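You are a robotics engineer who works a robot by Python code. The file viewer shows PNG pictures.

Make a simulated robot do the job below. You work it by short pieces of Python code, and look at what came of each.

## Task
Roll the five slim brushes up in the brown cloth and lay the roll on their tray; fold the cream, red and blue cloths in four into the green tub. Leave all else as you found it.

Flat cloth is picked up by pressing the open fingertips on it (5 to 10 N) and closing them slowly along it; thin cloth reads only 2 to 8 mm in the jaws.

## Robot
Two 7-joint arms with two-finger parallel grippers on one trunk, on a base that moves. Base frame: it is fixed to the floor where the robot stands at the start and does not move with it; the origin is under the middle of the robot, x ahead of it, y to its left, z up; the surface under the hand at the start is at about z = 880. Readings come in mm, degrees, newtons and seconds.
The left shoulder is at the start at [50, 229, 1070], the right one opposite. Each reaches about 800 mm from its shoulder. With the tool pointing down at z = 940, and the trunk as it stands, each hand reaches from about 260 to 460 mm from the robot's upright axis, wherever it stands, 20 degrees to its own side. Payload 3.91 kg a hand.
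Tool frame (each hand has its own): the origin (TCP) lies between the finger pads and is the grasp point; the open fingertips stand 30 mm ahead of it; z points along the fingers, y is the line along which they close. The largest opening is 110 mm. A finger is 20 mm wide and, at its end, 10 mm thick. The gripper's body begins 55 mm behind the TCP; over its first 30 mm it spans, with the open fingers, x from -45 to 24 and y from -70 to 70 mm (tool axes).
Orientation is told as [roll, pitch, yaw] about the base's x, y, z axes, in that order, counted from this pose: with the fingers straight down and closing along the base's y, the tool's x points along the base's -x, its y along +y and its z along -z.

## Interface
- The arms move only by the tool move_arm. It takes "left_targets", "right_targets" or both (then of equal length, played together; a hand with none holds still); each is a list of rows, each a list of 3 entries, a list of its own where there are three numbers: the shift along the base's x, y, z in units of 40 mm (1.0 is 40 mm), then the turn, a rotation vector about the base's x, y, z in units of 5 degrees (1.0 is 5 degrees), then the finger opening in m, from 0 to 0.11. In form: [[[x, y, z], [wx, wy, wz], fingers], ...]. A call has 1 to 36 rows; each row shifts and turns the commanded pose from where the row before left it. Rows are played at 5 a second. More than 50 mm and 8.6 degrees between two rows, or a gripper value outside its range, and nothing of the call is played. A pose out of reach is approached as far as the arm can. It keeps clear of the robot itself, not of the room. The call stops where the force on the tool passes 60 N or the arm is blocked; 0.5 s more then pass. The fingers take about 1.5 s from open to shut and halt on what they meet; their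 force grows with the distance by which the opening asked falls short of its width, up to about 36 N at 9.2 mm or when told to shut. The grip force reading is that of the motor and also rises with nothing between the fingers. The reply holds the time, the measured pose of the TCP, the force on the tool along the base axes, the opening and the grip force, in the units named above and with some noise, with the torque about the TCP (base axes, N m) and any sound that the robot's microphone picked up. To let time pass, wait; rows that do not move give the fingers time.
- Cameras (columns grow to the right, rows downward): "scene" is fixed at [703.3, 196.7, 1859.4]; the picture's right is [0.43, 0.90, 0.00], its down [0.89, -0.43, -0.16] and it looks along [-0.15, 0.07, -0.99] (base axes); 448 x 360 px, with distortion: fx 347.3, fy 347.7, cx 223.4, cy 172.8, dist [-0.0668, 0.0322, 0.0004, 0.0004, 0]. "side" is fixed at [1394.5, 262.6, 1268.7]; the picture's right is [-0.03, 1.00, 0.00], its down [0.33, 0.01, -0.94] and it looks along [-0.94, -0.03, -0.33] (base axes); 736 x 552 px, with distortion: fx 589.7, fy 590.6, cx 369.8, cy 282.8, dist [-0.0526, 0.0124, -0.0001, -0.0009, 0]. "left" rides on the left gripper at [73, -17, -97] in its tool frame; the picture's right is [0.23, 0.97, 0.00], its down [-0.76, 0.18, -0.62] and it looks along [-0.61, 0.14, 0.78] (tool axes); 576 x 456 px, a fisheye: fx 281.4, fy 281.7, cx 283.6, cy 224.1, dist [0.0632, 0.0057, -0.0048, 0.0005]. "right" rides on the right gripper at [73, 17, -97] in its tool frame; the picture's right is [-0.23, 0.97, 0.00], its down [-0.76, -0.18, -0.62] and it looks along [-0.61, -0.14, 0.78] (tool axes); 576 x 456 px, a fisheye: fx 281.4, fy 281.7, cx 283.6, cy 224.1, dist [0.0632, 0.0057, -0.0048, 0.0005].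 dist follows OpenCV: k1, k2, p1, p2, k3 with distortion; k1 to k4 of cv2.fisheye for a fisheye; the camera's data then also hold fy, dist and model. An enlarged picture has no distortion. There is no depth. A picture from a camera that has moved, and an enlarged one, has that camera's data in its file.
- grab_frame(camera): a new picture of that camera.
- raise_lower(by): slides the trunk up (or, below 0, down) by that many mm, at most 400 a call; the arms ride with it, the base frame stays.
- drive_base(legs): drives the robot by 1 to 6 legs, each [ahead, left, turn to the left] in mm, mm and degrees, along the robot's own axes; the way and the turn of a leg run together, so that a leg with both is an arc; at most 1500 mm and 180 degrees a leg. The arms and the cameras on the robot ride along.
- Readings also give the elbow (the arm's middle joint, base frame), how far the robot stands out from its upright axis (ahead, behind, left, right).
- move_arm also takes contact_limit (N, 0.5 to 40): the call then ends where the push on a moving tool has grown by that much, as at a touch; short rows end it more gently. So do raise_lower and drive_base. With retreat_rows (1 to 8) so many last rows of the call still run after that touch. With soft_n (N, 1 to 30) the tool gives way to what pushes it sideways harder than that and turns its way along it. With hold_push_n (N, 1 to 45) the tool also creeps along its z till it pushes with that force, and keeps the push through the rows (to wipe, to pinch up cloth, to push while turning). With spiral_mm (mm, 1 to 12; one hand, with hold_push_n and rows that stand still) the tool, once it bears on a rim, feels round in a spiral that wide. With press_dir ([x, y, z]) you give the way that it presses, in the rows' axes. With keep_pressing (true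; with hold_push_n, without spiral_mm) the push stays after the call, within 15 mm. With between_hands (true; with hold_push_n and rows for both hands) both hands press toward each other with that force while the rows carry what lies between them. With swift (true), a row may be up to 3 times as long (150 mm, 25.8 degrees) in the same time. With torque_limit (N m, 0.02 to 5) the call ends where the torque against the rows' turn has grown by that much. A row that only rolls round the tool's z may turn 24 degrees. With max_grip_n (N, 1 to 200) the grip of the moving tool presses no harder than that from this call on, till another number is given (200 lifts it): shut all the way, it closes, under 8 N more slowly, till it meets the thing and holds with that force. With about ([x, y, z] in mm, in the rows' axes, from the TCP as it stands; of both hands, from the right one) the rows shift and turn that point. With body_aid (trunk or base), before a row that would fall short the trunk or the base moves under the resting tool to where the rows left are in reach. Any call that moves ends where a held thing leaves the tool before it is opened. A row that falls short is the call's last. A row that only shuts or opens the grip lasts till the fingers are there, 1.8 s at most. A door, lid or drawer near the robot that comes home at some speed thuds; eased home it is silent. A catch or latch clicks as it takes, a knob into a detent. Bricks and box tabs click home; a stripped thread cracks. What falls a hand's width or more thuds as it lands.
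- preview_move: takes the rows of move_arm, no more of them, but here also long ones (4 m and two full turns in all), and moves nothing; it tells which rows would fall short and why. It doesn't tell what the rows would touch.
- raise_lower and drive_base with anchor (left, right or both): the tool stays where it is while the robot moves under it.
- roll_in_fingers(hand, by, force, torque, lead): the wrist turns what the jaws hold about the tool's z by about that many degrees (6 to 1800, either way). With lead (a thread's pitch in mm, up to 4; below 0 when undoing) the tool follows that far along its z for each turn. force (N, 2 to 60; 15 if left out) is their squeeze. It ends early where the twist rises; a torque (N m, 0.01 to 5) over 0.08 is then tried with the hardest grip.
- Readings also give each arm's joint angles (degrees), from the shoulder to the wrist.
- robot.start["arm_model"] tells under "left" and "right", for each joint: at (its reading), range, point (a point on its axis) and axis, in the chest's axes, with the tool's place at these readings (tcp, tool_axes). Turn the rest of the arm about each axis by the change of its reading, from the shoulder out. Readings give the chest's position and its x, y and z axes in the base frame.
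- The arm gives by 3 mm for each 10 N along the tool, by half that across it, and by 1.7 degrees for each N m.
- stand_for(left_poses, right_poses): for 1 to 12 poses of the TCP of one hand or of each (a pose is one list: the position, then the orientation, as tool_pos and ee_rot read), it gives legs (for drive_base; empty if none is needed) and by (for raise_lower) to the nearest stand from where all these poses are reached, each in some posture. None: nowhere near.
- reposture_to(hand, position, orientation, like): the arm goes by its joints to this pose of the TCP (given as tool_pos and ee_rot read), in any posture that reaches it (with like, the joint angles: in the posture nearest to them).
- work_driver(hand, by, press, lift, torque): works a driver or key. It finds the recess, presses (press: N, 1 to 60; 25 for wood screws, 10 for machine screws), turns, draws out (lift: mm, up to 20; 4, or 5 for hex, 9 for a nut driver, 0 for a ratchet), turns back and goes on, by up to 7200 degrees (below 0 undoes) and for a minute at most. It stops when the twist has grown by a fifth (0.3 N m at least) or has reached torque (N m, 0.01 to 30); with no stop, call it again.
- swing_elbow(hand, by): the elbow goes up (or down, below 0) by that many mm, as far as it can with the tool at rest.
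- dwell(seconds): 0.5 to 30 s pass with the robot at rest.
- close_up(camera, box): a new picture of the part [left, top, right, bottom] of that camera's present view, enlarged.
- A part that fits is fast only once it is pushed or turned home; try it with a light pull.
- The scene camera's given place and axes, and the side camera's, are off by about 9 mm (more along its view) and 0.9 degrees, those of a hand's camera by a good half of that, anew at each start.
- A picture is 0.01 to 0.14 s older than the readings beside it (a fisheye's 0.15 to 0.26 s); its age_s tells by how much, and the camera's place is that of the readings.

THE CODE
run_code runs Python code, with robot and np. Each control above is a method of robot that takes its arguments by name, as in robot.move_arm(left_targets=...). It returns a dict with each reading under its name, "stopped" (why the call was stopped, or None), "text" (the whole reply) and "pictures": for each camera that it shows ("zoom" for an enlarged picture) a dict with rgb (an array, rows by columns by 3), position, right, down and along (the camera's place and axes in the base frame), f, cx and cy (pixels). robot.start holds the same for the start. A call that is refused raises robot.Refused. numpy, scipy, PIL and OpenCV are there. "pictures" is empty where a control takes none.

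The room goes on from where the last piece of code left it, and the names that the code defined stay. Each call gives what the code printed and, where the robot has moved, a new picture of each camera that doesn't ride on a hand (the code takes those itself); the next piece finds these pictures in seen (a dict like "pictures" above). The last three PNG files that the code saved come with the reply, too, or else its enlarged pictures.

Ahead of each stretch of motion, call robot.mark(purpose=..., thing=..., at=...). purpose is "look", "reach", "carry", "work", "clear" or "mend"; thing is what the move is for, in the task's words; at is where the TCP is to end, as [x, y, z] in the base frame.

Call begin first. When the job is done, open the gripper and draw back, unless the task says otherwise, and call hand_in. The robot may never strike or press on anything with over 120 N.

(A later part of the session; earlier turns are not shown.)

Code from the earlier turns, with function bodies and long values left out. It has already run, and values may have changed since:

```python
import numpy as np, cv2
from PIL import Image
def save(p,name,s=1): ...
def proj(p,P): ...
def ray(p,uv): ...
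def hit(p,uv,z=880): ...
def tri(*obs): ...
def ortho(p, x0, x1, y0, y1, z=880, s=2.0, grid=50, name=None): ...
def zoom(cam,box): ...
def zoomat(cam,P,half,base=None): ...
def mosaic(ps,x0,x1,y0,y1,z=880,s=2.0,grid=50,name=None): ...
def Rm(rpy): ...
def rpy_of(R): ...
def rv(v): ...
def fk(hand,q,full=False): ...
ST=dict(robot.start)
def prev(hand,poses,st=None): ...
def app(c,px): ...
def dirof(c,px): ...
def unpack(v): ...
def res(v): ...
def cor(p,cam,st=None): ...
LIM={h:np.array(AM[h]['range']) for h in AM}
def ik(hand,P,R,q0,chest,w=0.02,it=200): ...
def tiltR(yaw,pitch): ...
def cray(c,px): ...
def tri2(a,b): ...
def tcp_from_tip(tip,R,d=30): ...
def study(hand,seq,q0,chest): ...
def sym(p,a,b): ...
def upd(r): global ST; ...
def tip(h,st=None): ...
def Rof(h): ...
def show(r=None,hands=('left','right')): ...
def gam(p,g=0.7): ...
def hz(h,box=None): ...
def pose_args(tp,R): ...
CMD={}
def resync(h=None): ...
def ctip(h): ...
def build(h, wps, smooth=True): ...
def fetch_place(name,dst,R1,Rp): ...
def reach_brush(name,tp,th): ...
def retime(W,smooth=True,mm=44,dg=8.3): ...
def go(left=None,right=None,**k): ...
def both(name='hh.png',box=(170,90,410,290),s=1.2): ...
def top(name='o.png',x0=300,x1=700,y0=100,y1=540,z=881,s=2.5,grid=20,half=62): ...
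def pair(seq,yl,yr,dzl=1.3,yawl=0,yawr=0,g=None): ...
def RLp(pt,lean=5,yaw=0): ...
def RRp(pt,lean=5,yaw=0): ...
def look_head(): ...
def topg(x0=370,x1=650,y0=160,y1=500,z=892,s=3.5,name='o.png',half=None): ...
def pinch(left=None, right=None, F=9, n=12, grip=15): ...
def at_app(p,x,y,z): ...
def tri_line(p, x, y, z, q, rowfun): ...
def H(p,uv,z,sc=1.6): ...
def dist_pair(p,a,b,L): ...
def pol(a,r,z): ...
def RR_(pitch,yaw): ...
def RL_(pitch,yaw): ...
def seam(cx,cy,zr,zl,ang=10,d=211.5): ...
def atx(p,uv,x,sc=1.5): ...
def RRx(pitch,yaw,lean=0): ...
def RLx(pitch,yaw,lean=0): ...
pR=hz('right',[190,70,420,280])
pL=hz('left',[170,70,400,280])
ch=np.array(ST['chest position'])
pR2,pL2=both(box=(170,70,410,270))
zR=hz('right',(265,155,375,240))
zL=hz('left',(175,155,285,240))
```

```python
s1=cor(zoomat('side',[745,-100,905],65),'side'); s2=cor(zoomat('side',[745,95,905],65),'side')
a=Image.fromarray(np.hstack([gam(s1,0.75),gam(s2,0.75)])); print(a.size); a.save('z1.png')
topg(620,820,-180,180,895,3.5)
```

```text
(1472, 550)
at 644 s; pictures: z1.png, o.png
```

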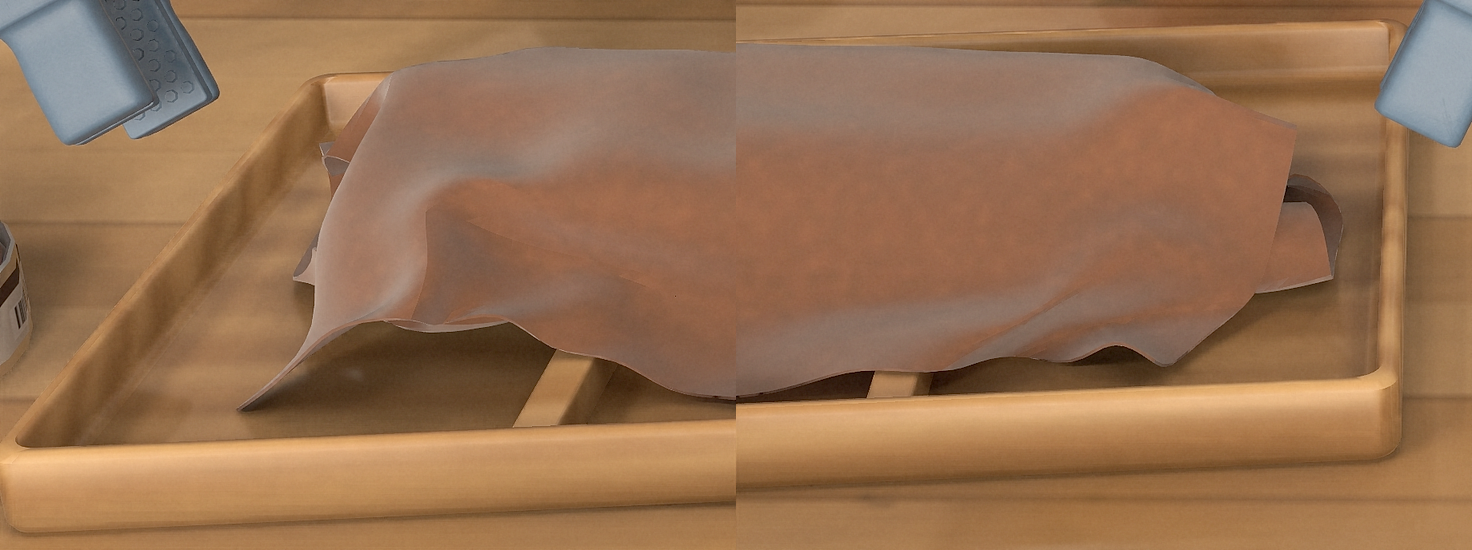

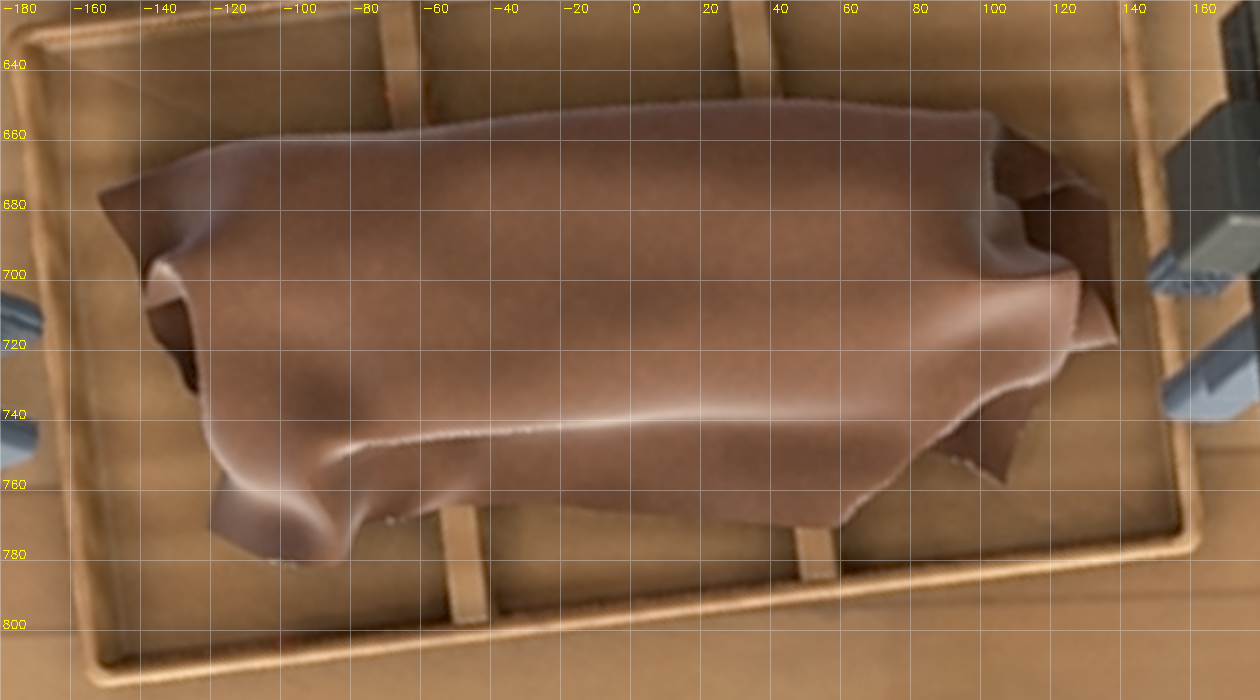

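```python
def T(*o): 
    X,e=tri(*o); return np.round(X,1),e
hR=lambda u,v:(u/1.2,v/1.2); hL=lambda u,v:((u-691)/1.2,v/1.2); z2=lambda u,v:(u/2,v/2)
print('R kink',T((pR,hR(374,247)),(zR,z2(375,255))))
print('R floor bend',T((pR,hR(440,161)),(pR2,hR(443,291))))
print('R back fold',T((pR,hR(606,133)),(pR2,hR(618,297))))
print('R tail corner',T((pR,hR(269,199)),(pR2,hR(262,278)),(s1,(240,410))))
print('R wall side view',T((pR,hR(440,161)),(pR2,hR(443,291)),(s1,(294,279))))
print('L inner corner',T((pL,hL(864,209)),(zL,z2(495,188))))
print('L inner v1',T((pL,hL(908,194)),(zL,z2(655,145))))
print('L fold',T((pL,hL(984,165)),(zL,z2(960,60)),(s2,(1334-736,276))))
print('L fold2',T((pL,hL(984,165)),(zL,z2(960,60))))
print('L tail corner',T((pL,hL(1078,291)),(pL2,hL(1068,375)),(s2,(1166-736,365))))
print('L top edge',T((pL,hL(985,221)),(zL,z2(1000,180)),(s2,(1254-736,294))))
def draw(p,pts,name,sc=2,g=0.6):
    import cv2
    im=cv2.resize(gam(p,g),None,fx=sc,fy=sc,interpolation=cv2.INTER_CUBIC)
    for P,c in pts:
        u=np.array(proj(p,P))*sc; cv2.circle(im,(int(u[0]),int(u[1])),3,c,-1)
    Image.fromarray(im).save(name)
zR0=pR; 
Image.fromarray(gam(pR,0.6)[100:300,250:450]).resize((1000,1000),Image.LANCZOS).save('z1.png')
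Image.fromarray(gam(pL,0.6)[90:290,110:310]).resize((1000,1000),Image.LANCZOS).save('z2.png')
```

```text
R kink (array([ 720.4, -140.6,  914.7]), [6.6, 6.6])
R floor bend (array([ 707. , -156.1,  904.2]), [6.1, 6.1])
R back fold (array([ 672.3, -160.8,  901.4]), [5.1, 5.1])
R tail corner (array([ 760.4, -129.2,  881.6]), [9.2, 9.7, 3.6])
R wall side view (array([ 709.7, -142.6,  886.3]), [8.1, 8.4, 3.0])
L inner corner (array([687.7, 132.9, 902.5]), [1.8, 1.8])
L inner v1 (array([696.3, 139.4, 904.2]), [1.8, 1.8])
L fold (array([716.7, 141.6, 893.7]), [4.8, 4.9, 2.2])
L fold2 (array([711. , 150.9, 906.8]), [2.4, 2.4])
L tail corner (array([756.2, 110.9, 892.7]), [6.5, 6.5, 2.6])
L top edge (array([723.3, 125.4, 891.2]), [6.4, 5.3, 2.6])
at 644 s; pictures: z1.png, z2.png
```

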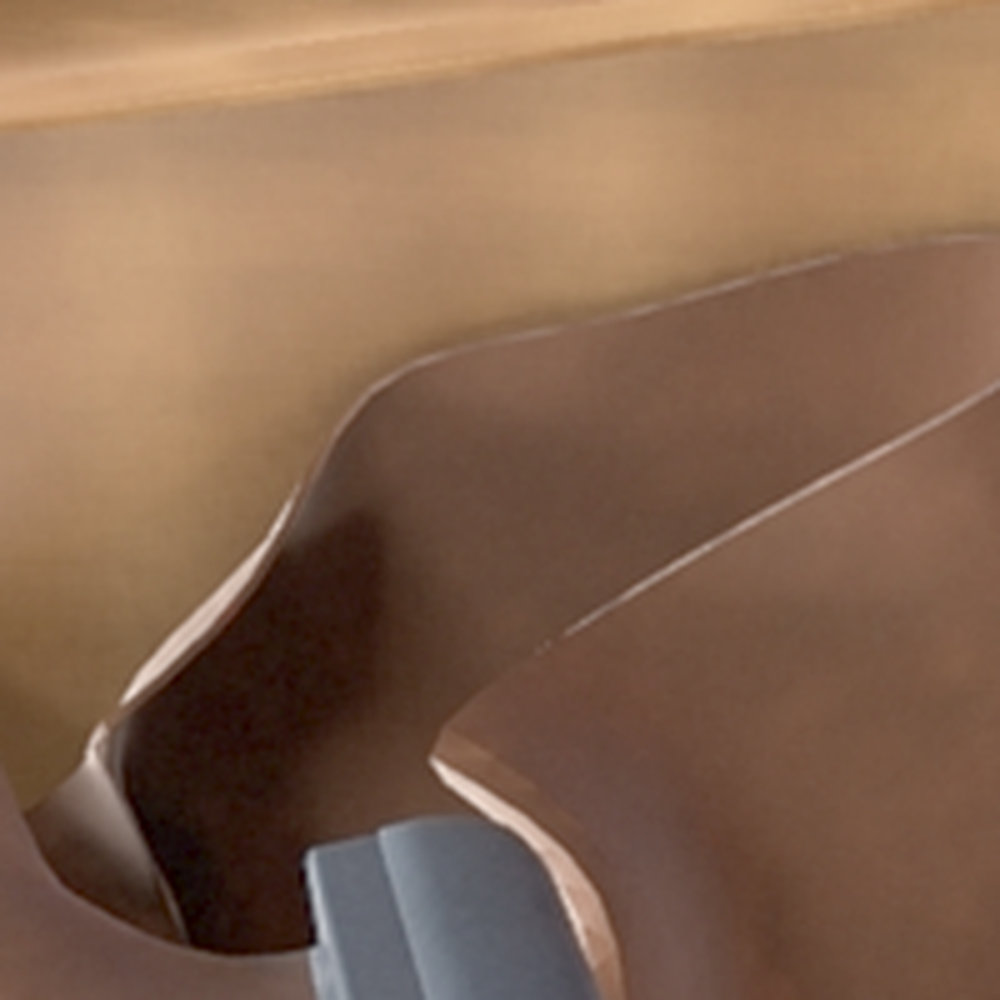

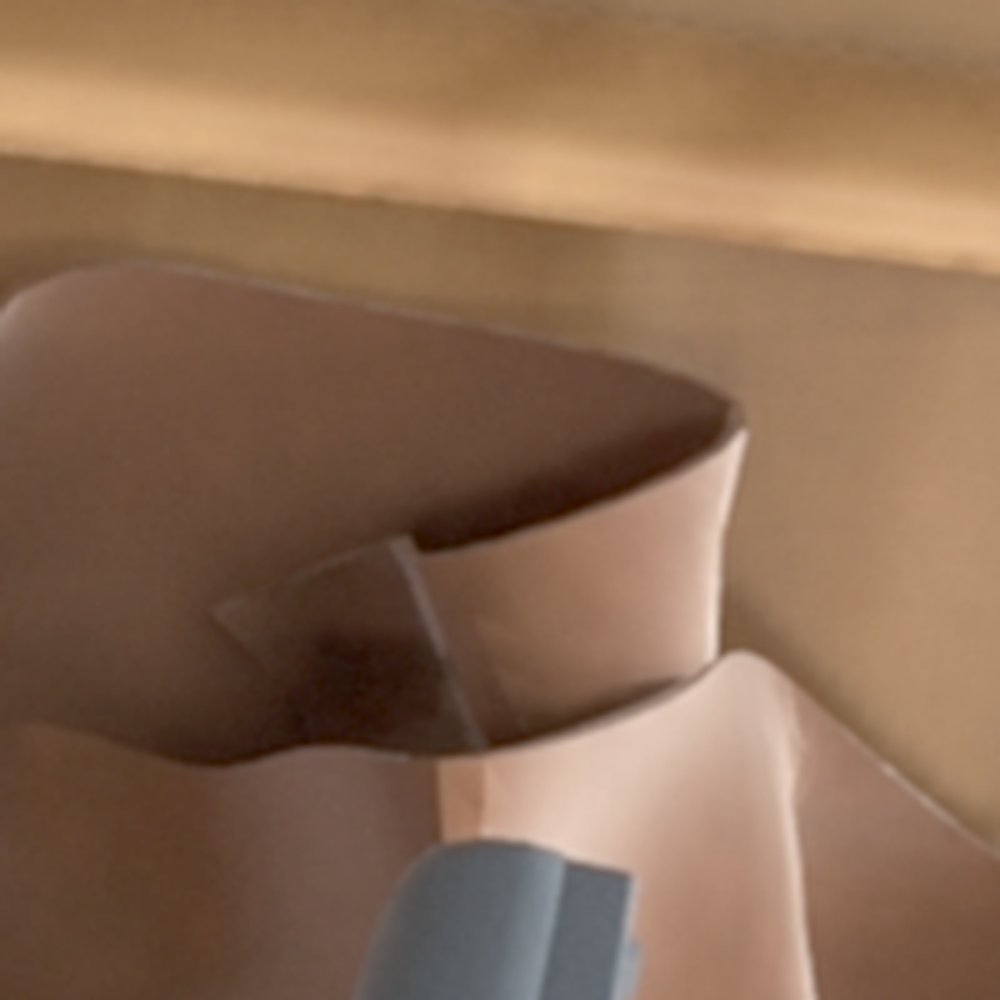

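```python
cR=lambda u,v:(250+u/5,100+v/5); cL=lambda u,v:(110+u/5,90+v/5)
print('R kink',T((pR,cR(100,735)),(zR,z2(372,245))))
print('R wall v',T((pR,cR(296,490)),(zR,z2(622,20))))
print('R floor bend',T((pR,cR(385,380)),(pR2,hR(443,291))),T((pR,cR(385,380)),(pR2,hR(443,291)),(s1,(294,279))))
print('R top ridge',T((pR,cR(432,762)),(s1,(322,146))))
print('L inner corner',T((pL,cL(215,610)),(zL,z2(495,188))))
print('L inner v1',T((pL,cL(402,540)),(zL,z2(655,145))))
print('L fold',T((pL,cL(742,420)),(zL,z2(960,60)),(s2,(1334-736,276))))
print('L top edge',T((pL,cL(742,655)),(zL,z2(1000,180)),(s2,(1254-736,294))))
for n,uv in (('kink',(372,245)),('wall v',(622,20)),('k2',(385,280)),('hid',(300,242))):
    print(n,[np.round(hit(zR,z2(*uv),z)) for z in (888,900,912)])
```

```text
R kink (array([ 731.9, -115.3,  899.2]), [0.4, 0.4])
R wall v (array([ 719.6, -126.7,  885.9]), [1.2, 1.2])
R floor bend (array([ 714.7, -136.2,  889.5]), [0.5, 0.5]) (array([ 715.6, -136.5,  888.4]), [1.4, 1.3, 2.5])
R top ridge (array([ 706.4, -130.1,  918.8]), [1.5, 1.5])
L inner corner (array([693.3, 114.9, 889.5]), [0.2, 0.2])
L inner v1 (array([702.7, 123.3, 892.1]), [0.0, 0.0])
L fold (array([719.8, 138.6, 895.1]), [1.8, 1.5, 3.3])
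L top edge (array([726.5, 122. , 893. ]), [1.7, 1.1, 2.0])
kink [array([736., -97., 888.]), array([ 732., -116.,  900.]), array([ 728., -136.,  912.])]
wall v [array([ 718., -130.,  888.]), array([ 716., -146.,  900.]), array([ 714., -162.,  912.])]
k2 [array([735., -92., 888.]), array([ 731., -112.,  900.]), array([ 728., -132.,  912.])]
hid [array([742., -95., 888.]), array([ 737., -115.,  900.]), array([ 733., -135.,  912.])]
at 644 s; pictures: none, as the robot has not moved
```

```python
ch=np.array(ST['chest position'])
RA,LA=RR_(-31,8),RR_(-27,-8)
for h,P,R in (('right',[770,-92,894],RA),('left',[754,86,892],LA),('right',[762,-93,935],RA),('left',[748,87,935],LA)):
    tcp=np.array(P)-30*R[:,2]
    q,e,a,el=ik(h,tcp,R,ST[h+'_joint angles'],ch); print(h,np.round(q),round(e,1),round(a,1),np.round(el))
robot.mark(purpose='reach',thing='outer edge of the brown cloth',at=[752,-94,952])
r=go(right=[([742,-125,965],RR_(-28,50)@np.eye(3),36,7),([765,-93,935],RA,46,6)],left=[([732,122,965],RR_(-24,-50),30,7),([750,87,935],LA,34,6)])
pR,pL=both()
save(cor(zoomat('side',[750,0,915],150),'side'),'z1.png',1.5)
```

```text
right [ 75.   5. -72.  38.  55. -60.  26.] 0.0 0.0 [ 390. -244. 1098.]
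left [ 75.   7. -72.  41.  57. -65.  26.] 0.0 0.0 [ 390.  241. 1098.]
right [ 79.   9. -74.  46.  57. -65.  30.] 0.0 0.0 [ 393. -265. 1116.]
left [ 80.  10. -74.  47.  60. -69.  29.] 0.0 0.0 [ 393.  258. 1120.]
t 647.6 stopped: None {}
  left tip [749.5  87.2 934.7] rot [-0.3, -27.3, -8.1] F [-0.4, 0.6, -0.3] gap 33.7 grip 0.0 q [ 82  10 -81  46  66 -66  30]
  right tip [764.7 -93.3 934.9] rot [0.1, -31.0, 7.9] F [0.3, -0.6, -0.4] gap 46.1 grip 0.1 q [  90    9 -101   44   81  -55   34]
at 648 s; pictures: scene, side, hh.png, z1.png
```

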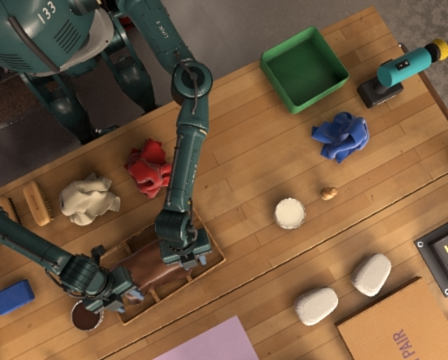

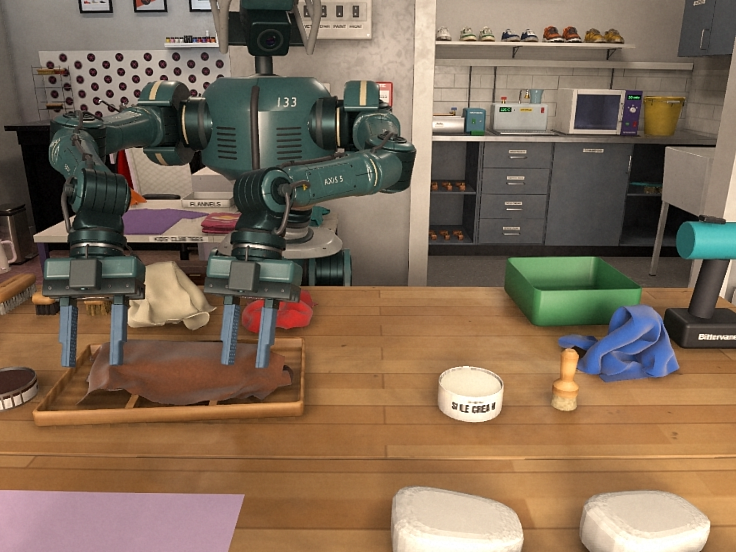

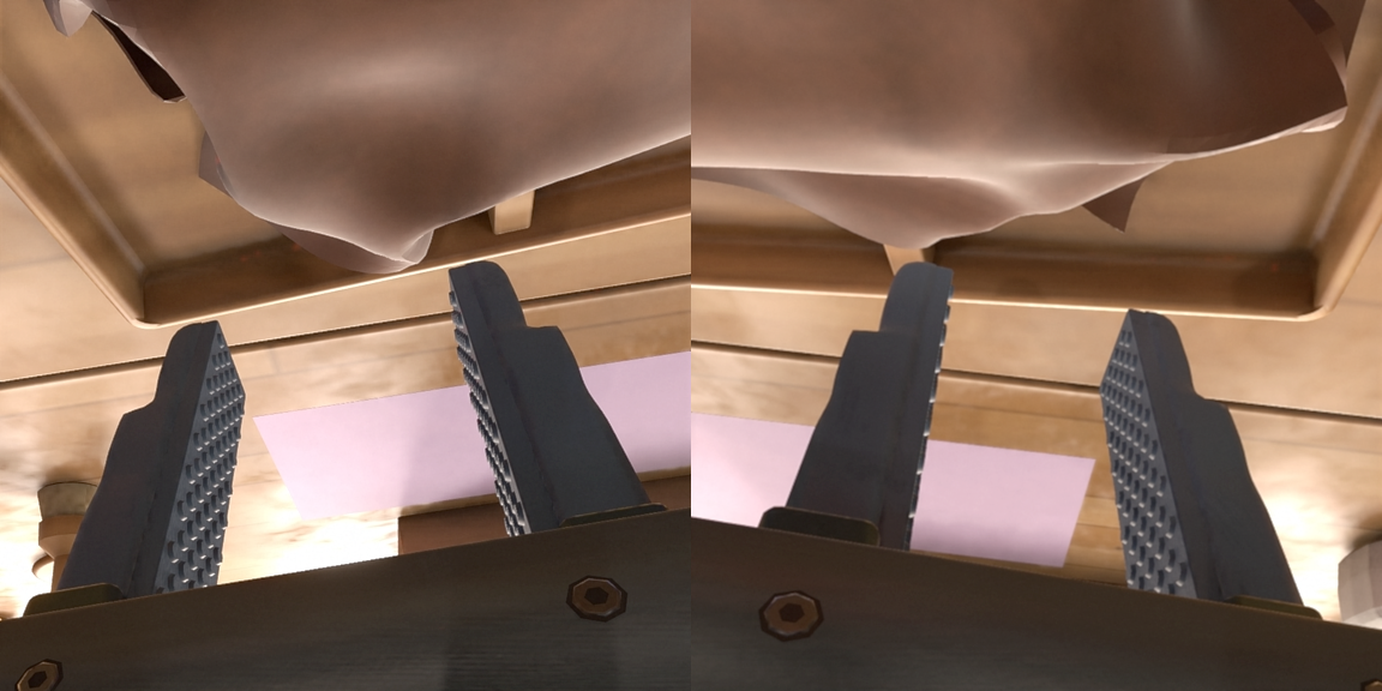

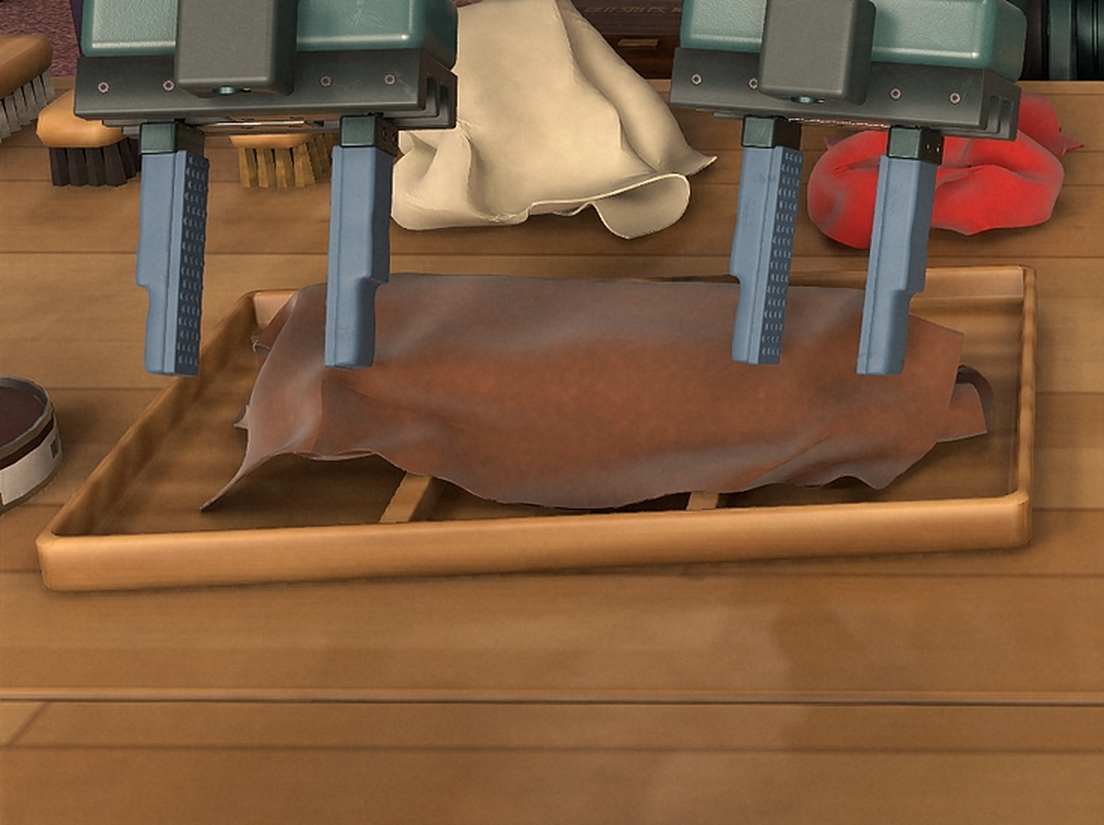

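```python
print('L corner',T((pL,hL(1124,231)),(s2,(1166-736,365))))
print('L edge rail',T((pL,hL(925,248)),(s2,(935-736,371))))
for uv in ((1020,215),(1083,205),(970,232)): print(uv,[np.round(hit(pL,hL(*uv),z)) for z in (890,897,905)])
print('R corner',T((pR,hR(199,177)),(s1,(240,410))))
print('R ridge end',T((pR,hR(415,264)),(s1,(415,320))))
print('R edge',T((pR,hR(335,268)),(s1,(335,333))))
```

```text
L corner (array([762.2, 108.5, 893.7]), [2.1, 2.1])
L edge rail (array([772.2,  60. , 897.6]), [2.1, 2.1])
(1020, 215) [array([766.,  81., 890.]), array([758.,  81., 897.]), array([749.,  82., 905.])]
(1083, 205) [array([760.,  96., 890.]), array([752.,  95., 897.]), array([744.,  95., 905.])]
(970, 232) [array([774.,  68., 890.]), array([766.,  69., 897.]), array([757.,  71., 905.])]
R corner (array([ 771.9, -121.9,  884.3]), [1.4, 1.4])
R ridge end (array([778.7, -74.2, 912.7]), [1.5, 1.5])
R edge (array([780. , -92.4, 909.6]), [1.1, 1.1])
at 648 s; pictures: none, as the robot has not moved
```

```python
robot.mark(purpose='reach',thing='outer edge of the brown cloth',at=[755,-92,918])
resync(); CMD['right'][2]=46; CMD['left'][2]=34
r=go(right=[([772,-91,915],RA,46,2),([772,-91,893],RA,46,3)],left=[([757,86,915],LA,34,2),([757,86,893],LA,34,3)])
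save(cor(zoomat('side',[750,0,915],150),'side'),'z1.png',1.5)
```

```text
t 648.9 stopped: None {}
  left tip [757.6  85.6 893.7] rot [-0.1, -26.9, -7.7] F [-0.1, 0.5, 1.4] gap 33.7 grip 0.0 q [ 79   6 -80  38  65 -62  26]
  right tip [772.3 -91.2 893.1] rot [0.2, -31.0, 7.9] F [0.2, -0.4, -0.4] gap 46.1 grip 0.0 q [  84    5 -100   36   81  -51   30]
at 649 s; pictures: scene, side, z1.png
```

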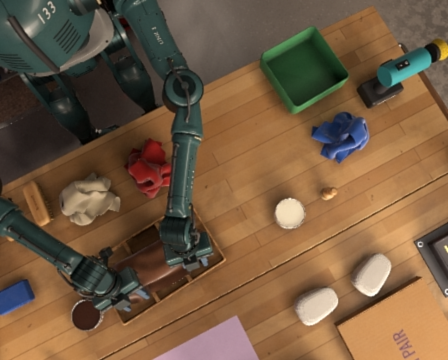

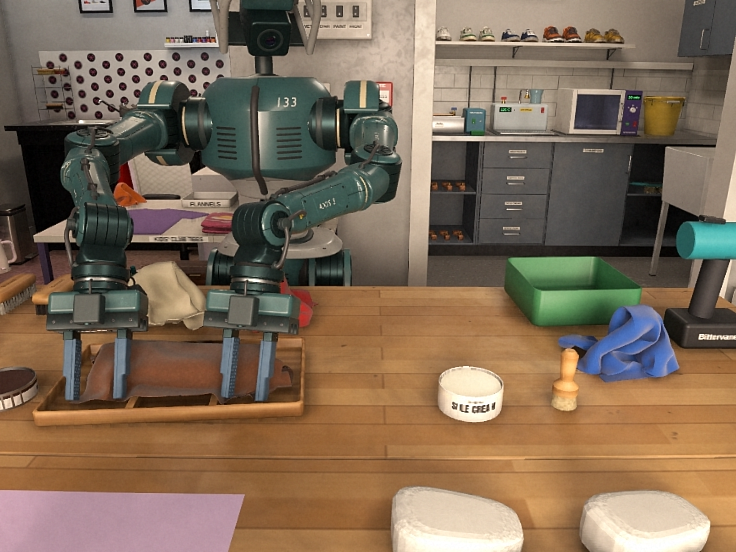

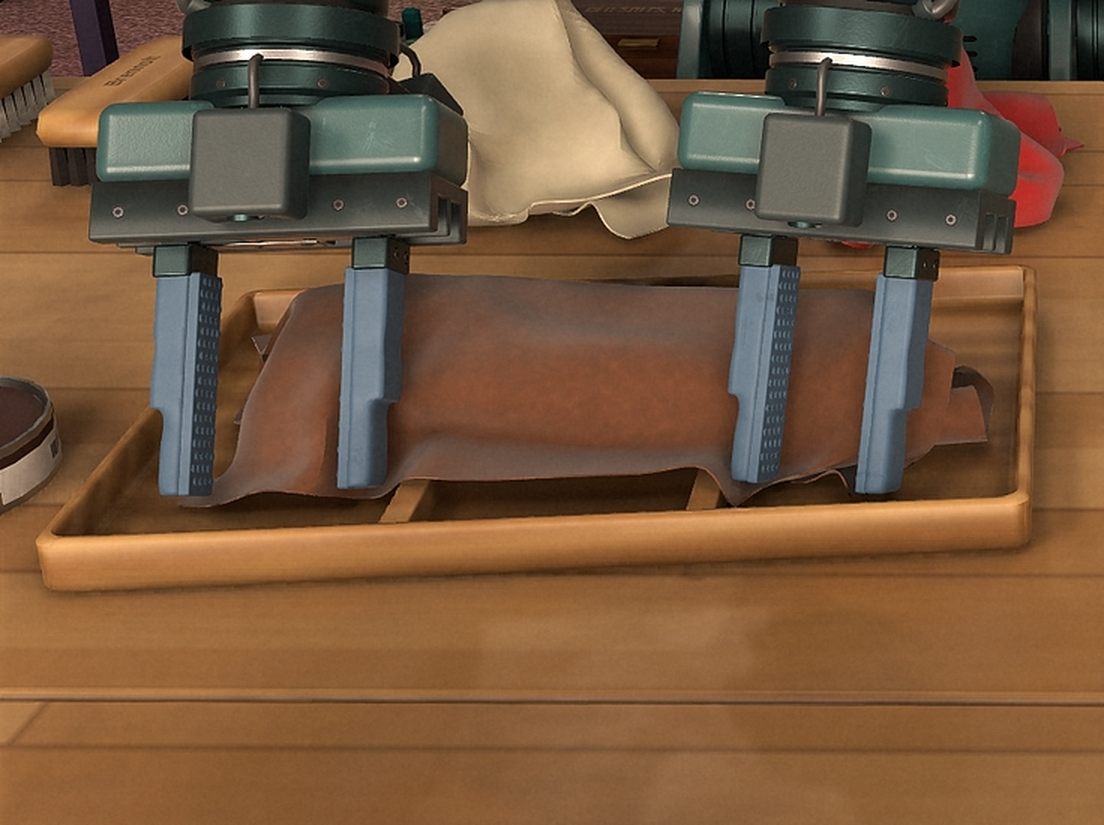

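```python
r=go(right=[([772,-91,890],RA,44,1),([772,-93,890],RA,0,7),(None,None,0,2)],left=[([757,86,892],LA,33,1),([757,86,892],LA,0,7),(None,None,0,2)],smooth=False)
save(cor(zoomat('side',[750,0,915],150),'side'),'z1.png',1.5)
```

```text
t 657.3 stopped: None {}
  left tip [757.3  86.2 893.6] rot [0.0, -26.9, -7.8] F [-0.8, 1.1, 3.8] gap 2.2 grip 36.6 q [ 79   6 -80  38  65 -62  26]
  right tip [771.6 -92.8 890.4] rot [-0.1, -31.1, 8.1] F [0.2, -0.4, -0.1] gap 0.0 grip 25.4 q [  85    5 -103   36   83  -50   30]
at 657 s; pictures: scene, side, z1.png
```

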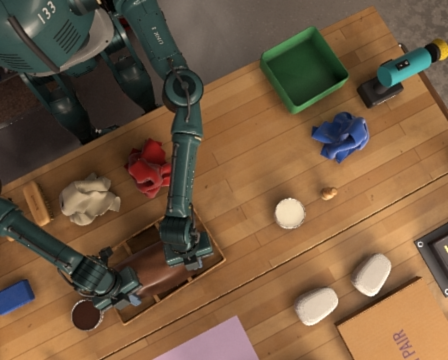

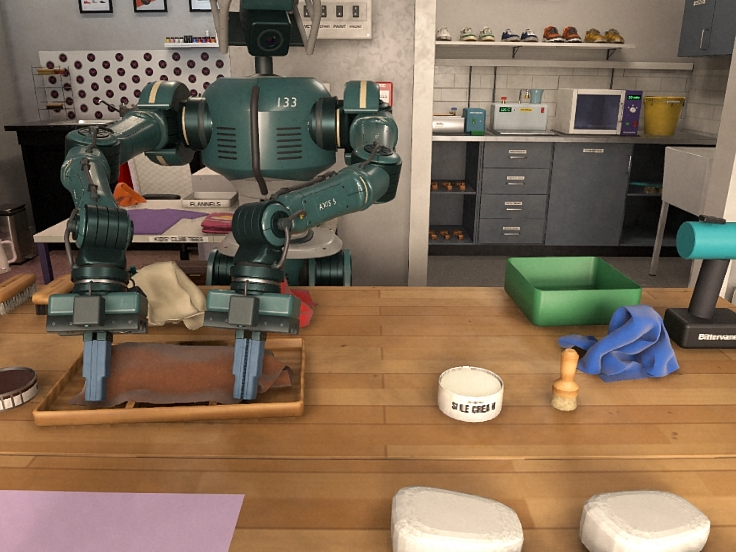

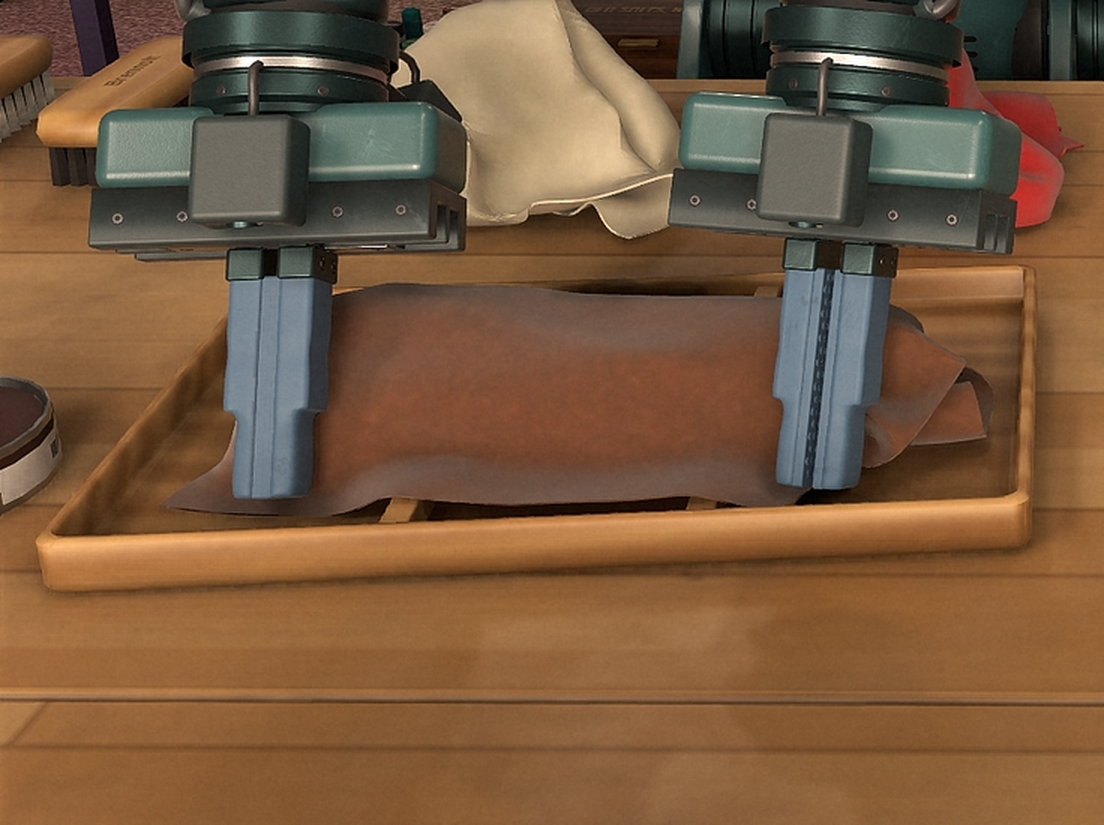

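```python
robot.mark(purpose='mend',thing='outer edge of the brown cloth',at=[757,-97,914])
CMD['left'][2]=0
r=go(right=[([772,-95,897],RA,22,2),([773,-97,896],RA,44,2),([773,-97,889],RA,44,2)],smooth=False)
r=go(right=[(None,None,44,3)],hold_push_n=5,press_dir=[0,0,-1],check=False)
CMD['right'][2]=44
r=go(right=[(ctip('right')+[0,2,0],None,0,10),(None,None,0,2)],hold_push_n=5,press_dir=[0,0,-1],check=False,smooth=False)
save(cor(zoomat('side',[750,0,915],150),'side'),'z1.png',1.5)
```

```text
t 659.7 stopped: None {}
  right tip [772.7 -96.5 889.4] rot [0.0, -31.2, 8.0] F [0.6, -0.4, 2.5] gap 44.4 grip 0.1 q [  84    6 -102   36   82  -50   29]
t 660.5 stopped: None {}
  right tip [772.9 -96.5 889.3] rot [0.1, -31.3, 8.0] F [0.1, -0.7, 4.3] gap 44.4 grip 0.1 q [  84    5 -102   36   82  -50   29]
t 665.1 stopped: None {}
  right tip [773.2 -94.  888.9] rot [0.3, -31.1, 7.8] F [-0.2, 1.0, 4.8] gap 1.9 grip 36.1 q [  84    5 -102   35   82  -50   29]
at 665 s; pictures: scene, side, z1.png
```

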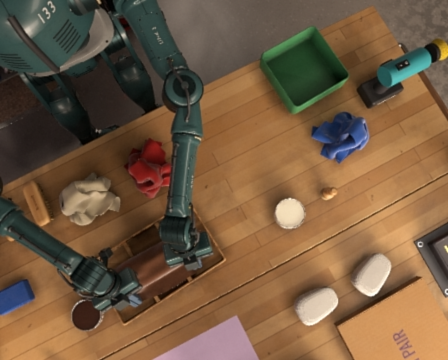

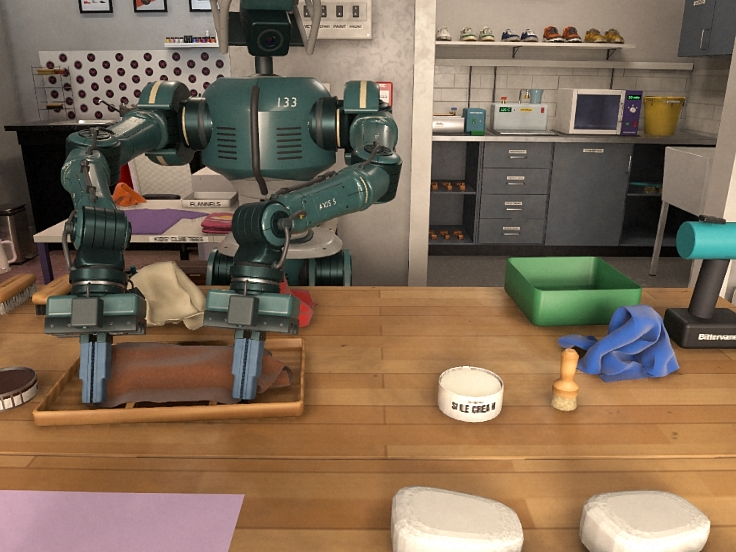

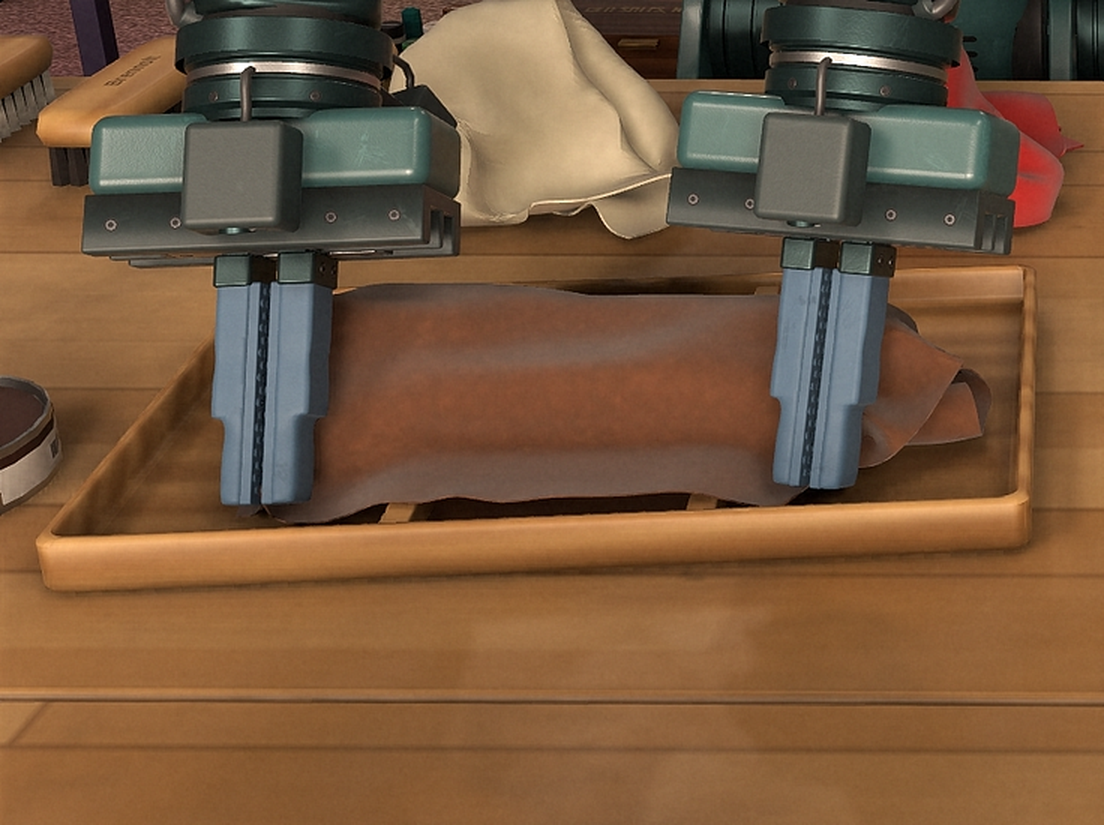

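```python
robot.mark(purpose='work',thing='brown cloth: open the top layer to wrap tighter',at=[600,-103,1020])
resync(); CMD['right'][2]=0; CMD['left'][2]=0
def two(cx,cy,z,d,ang=4,pitch=-20,yaw=None,n=3,dzl=2,g=None,splay=4):
    a=np.radians(ang); u=np.array([-np.sin(a),np.cos(a),0]); c=np.array([cx,cy,z],float)
    y=ang if yaw is None else yaw
    return (c-u*d/2,RR_(pitch,y+splay),g,n),(c+u*d/2+[0,0,dzl],RR_(pitch,y-splay),g,n)
def go2(W,**k): return go(right=[w[0] for w in W],left=[w[1] for w in W],**k)
W=[two(757,-4,935,186,pitch=-29,yaw=1,splay=7),two(715,-4,985,192,pitch=-22,yaw=2),two(655,-5,1005,194,pitch=-12),two(600,-8,992,194,pitch=-4)]
r=go2(W)
save(cor(zoomat('side',[700,0,925],170),'side'),'z1.png',1.5)
topg(540,820,-190,190,895,3)
```

```text
t 668.0 stopped: None {}
  left tip [593.7  87.5 993.6] rot [0.0, -4.1, -0.1] F [0.1, -6.1, 0.4] gap 2.2 grip 35.7 q [ 87  20 -78  74  81 -98  53]
  right tip [ 605.5 -102.4  989.1] rot [0.2, -4.1, 8.1] F [0.1, 6.7, -1.1] gap 2.0 grip 35.5 q [ 99  20 -98  71  97 -85  42]
at 668 s; pictures: scene, side, z1.png, o.png
```

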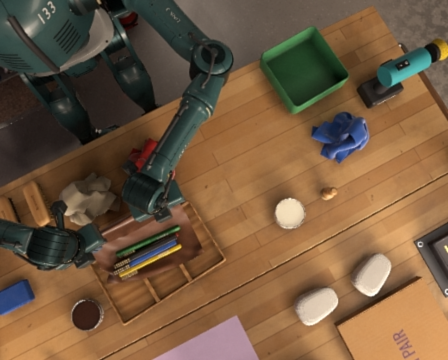

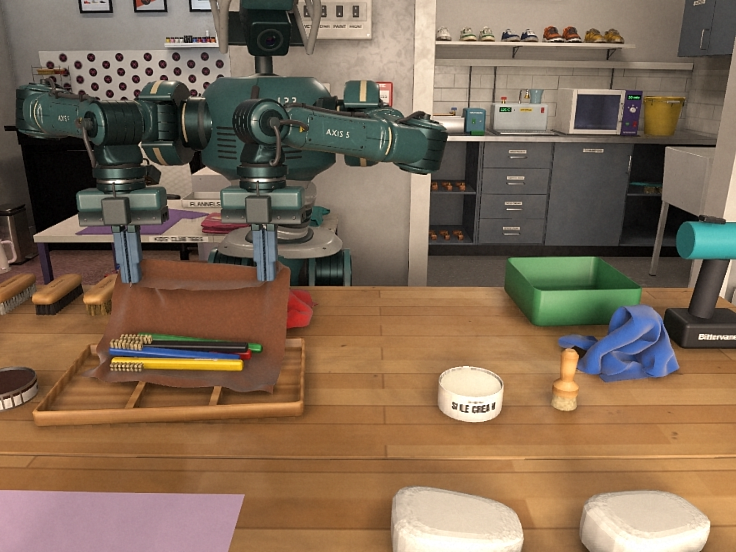

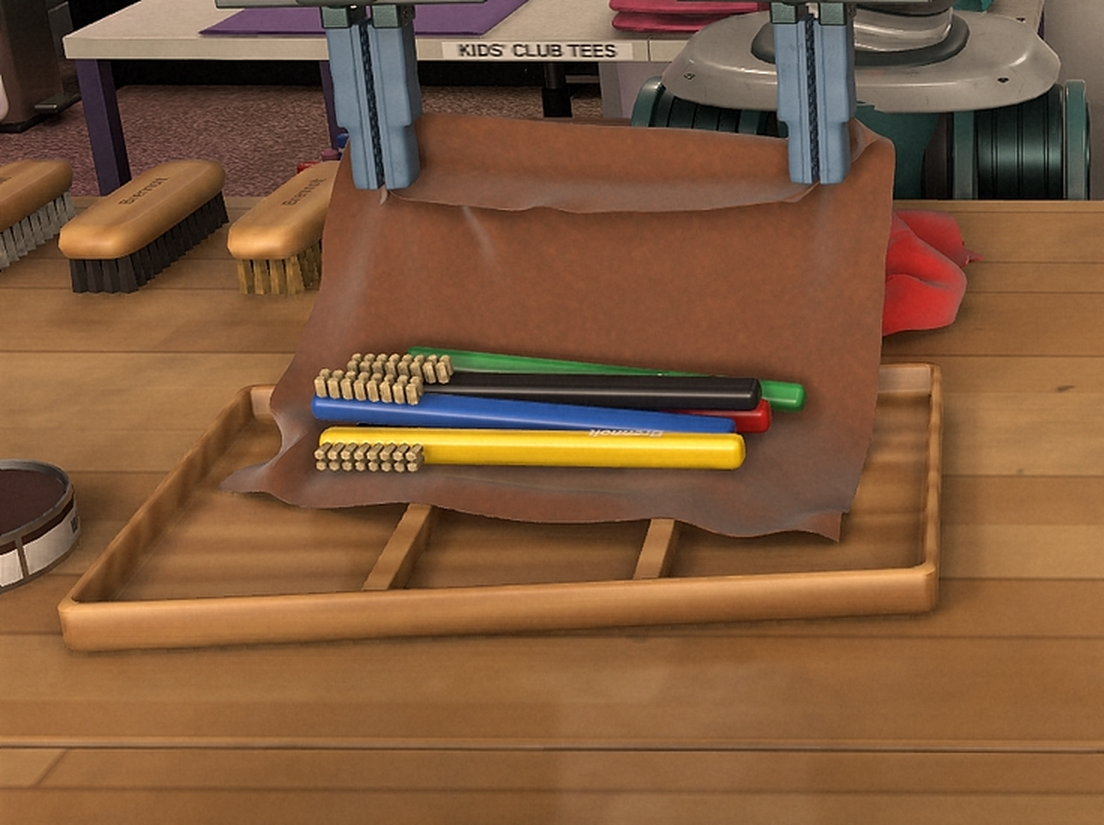

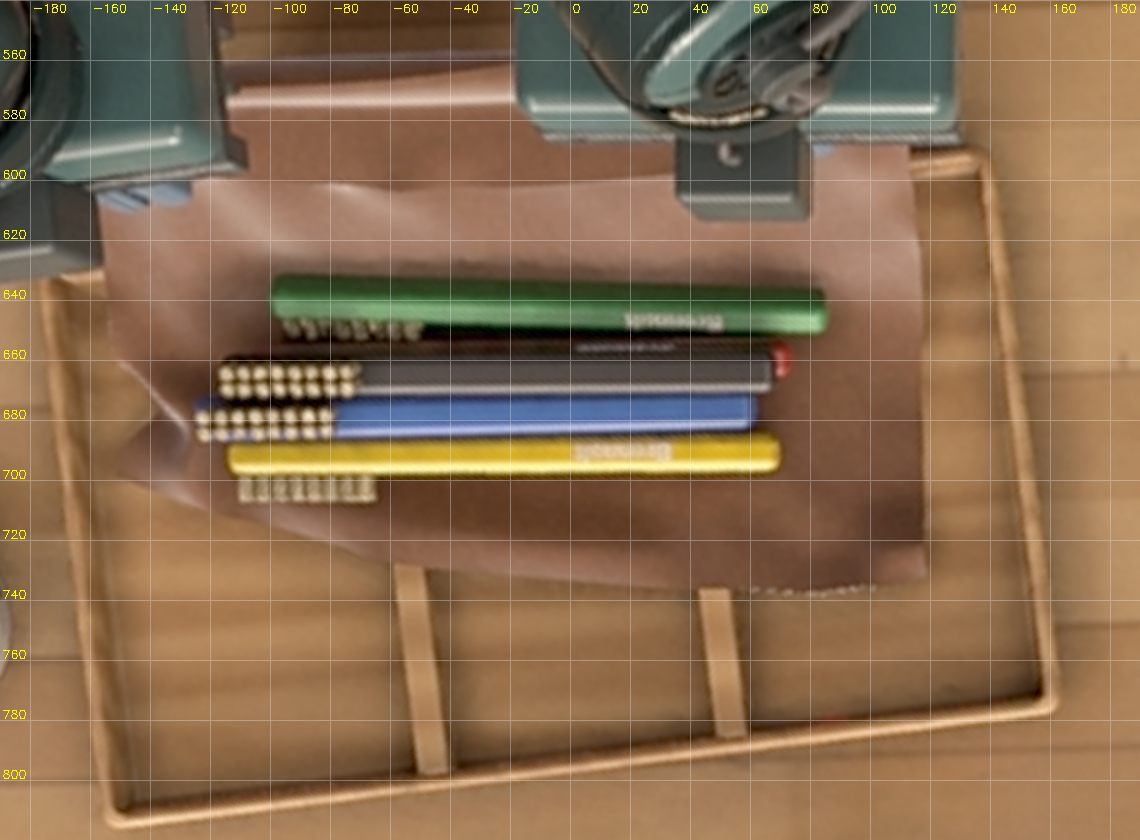

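```python
robot.mark(purpose='work',thing='brown cloth: lay the long end back',at=[520,-103,1010])
W=[two(550,-10,990,188,ang=2,pitch=4),two(512,-12,975,186,ang=1,pitch=14)]
r=go2(W)
save(cor(zoomat('side',[650,0,925],170),'side'),'z1.png',1.5)
topg(480,820,-190,190,895,2.6)
```

```text
t 669.9 stopped: None {}
  left tip [511.1  81.3 976.5] rot [0.2, 14.0, -3.0] F [-0.2, -0.2, 0.2] gap 2.2 grip 35.9 q [  87   21  -83   78   98 -104   56]
  right tip [ 513.5 -104.9  972.3] rot [-0.3, 14.1, 5.0] F [0.1, 1.5, -0.7] gap 1.9 grip 35.9 q [ 97  22 -99  79 109 -95  50]
at 670 s; pictures: scene, side, z1.png, o.png
```

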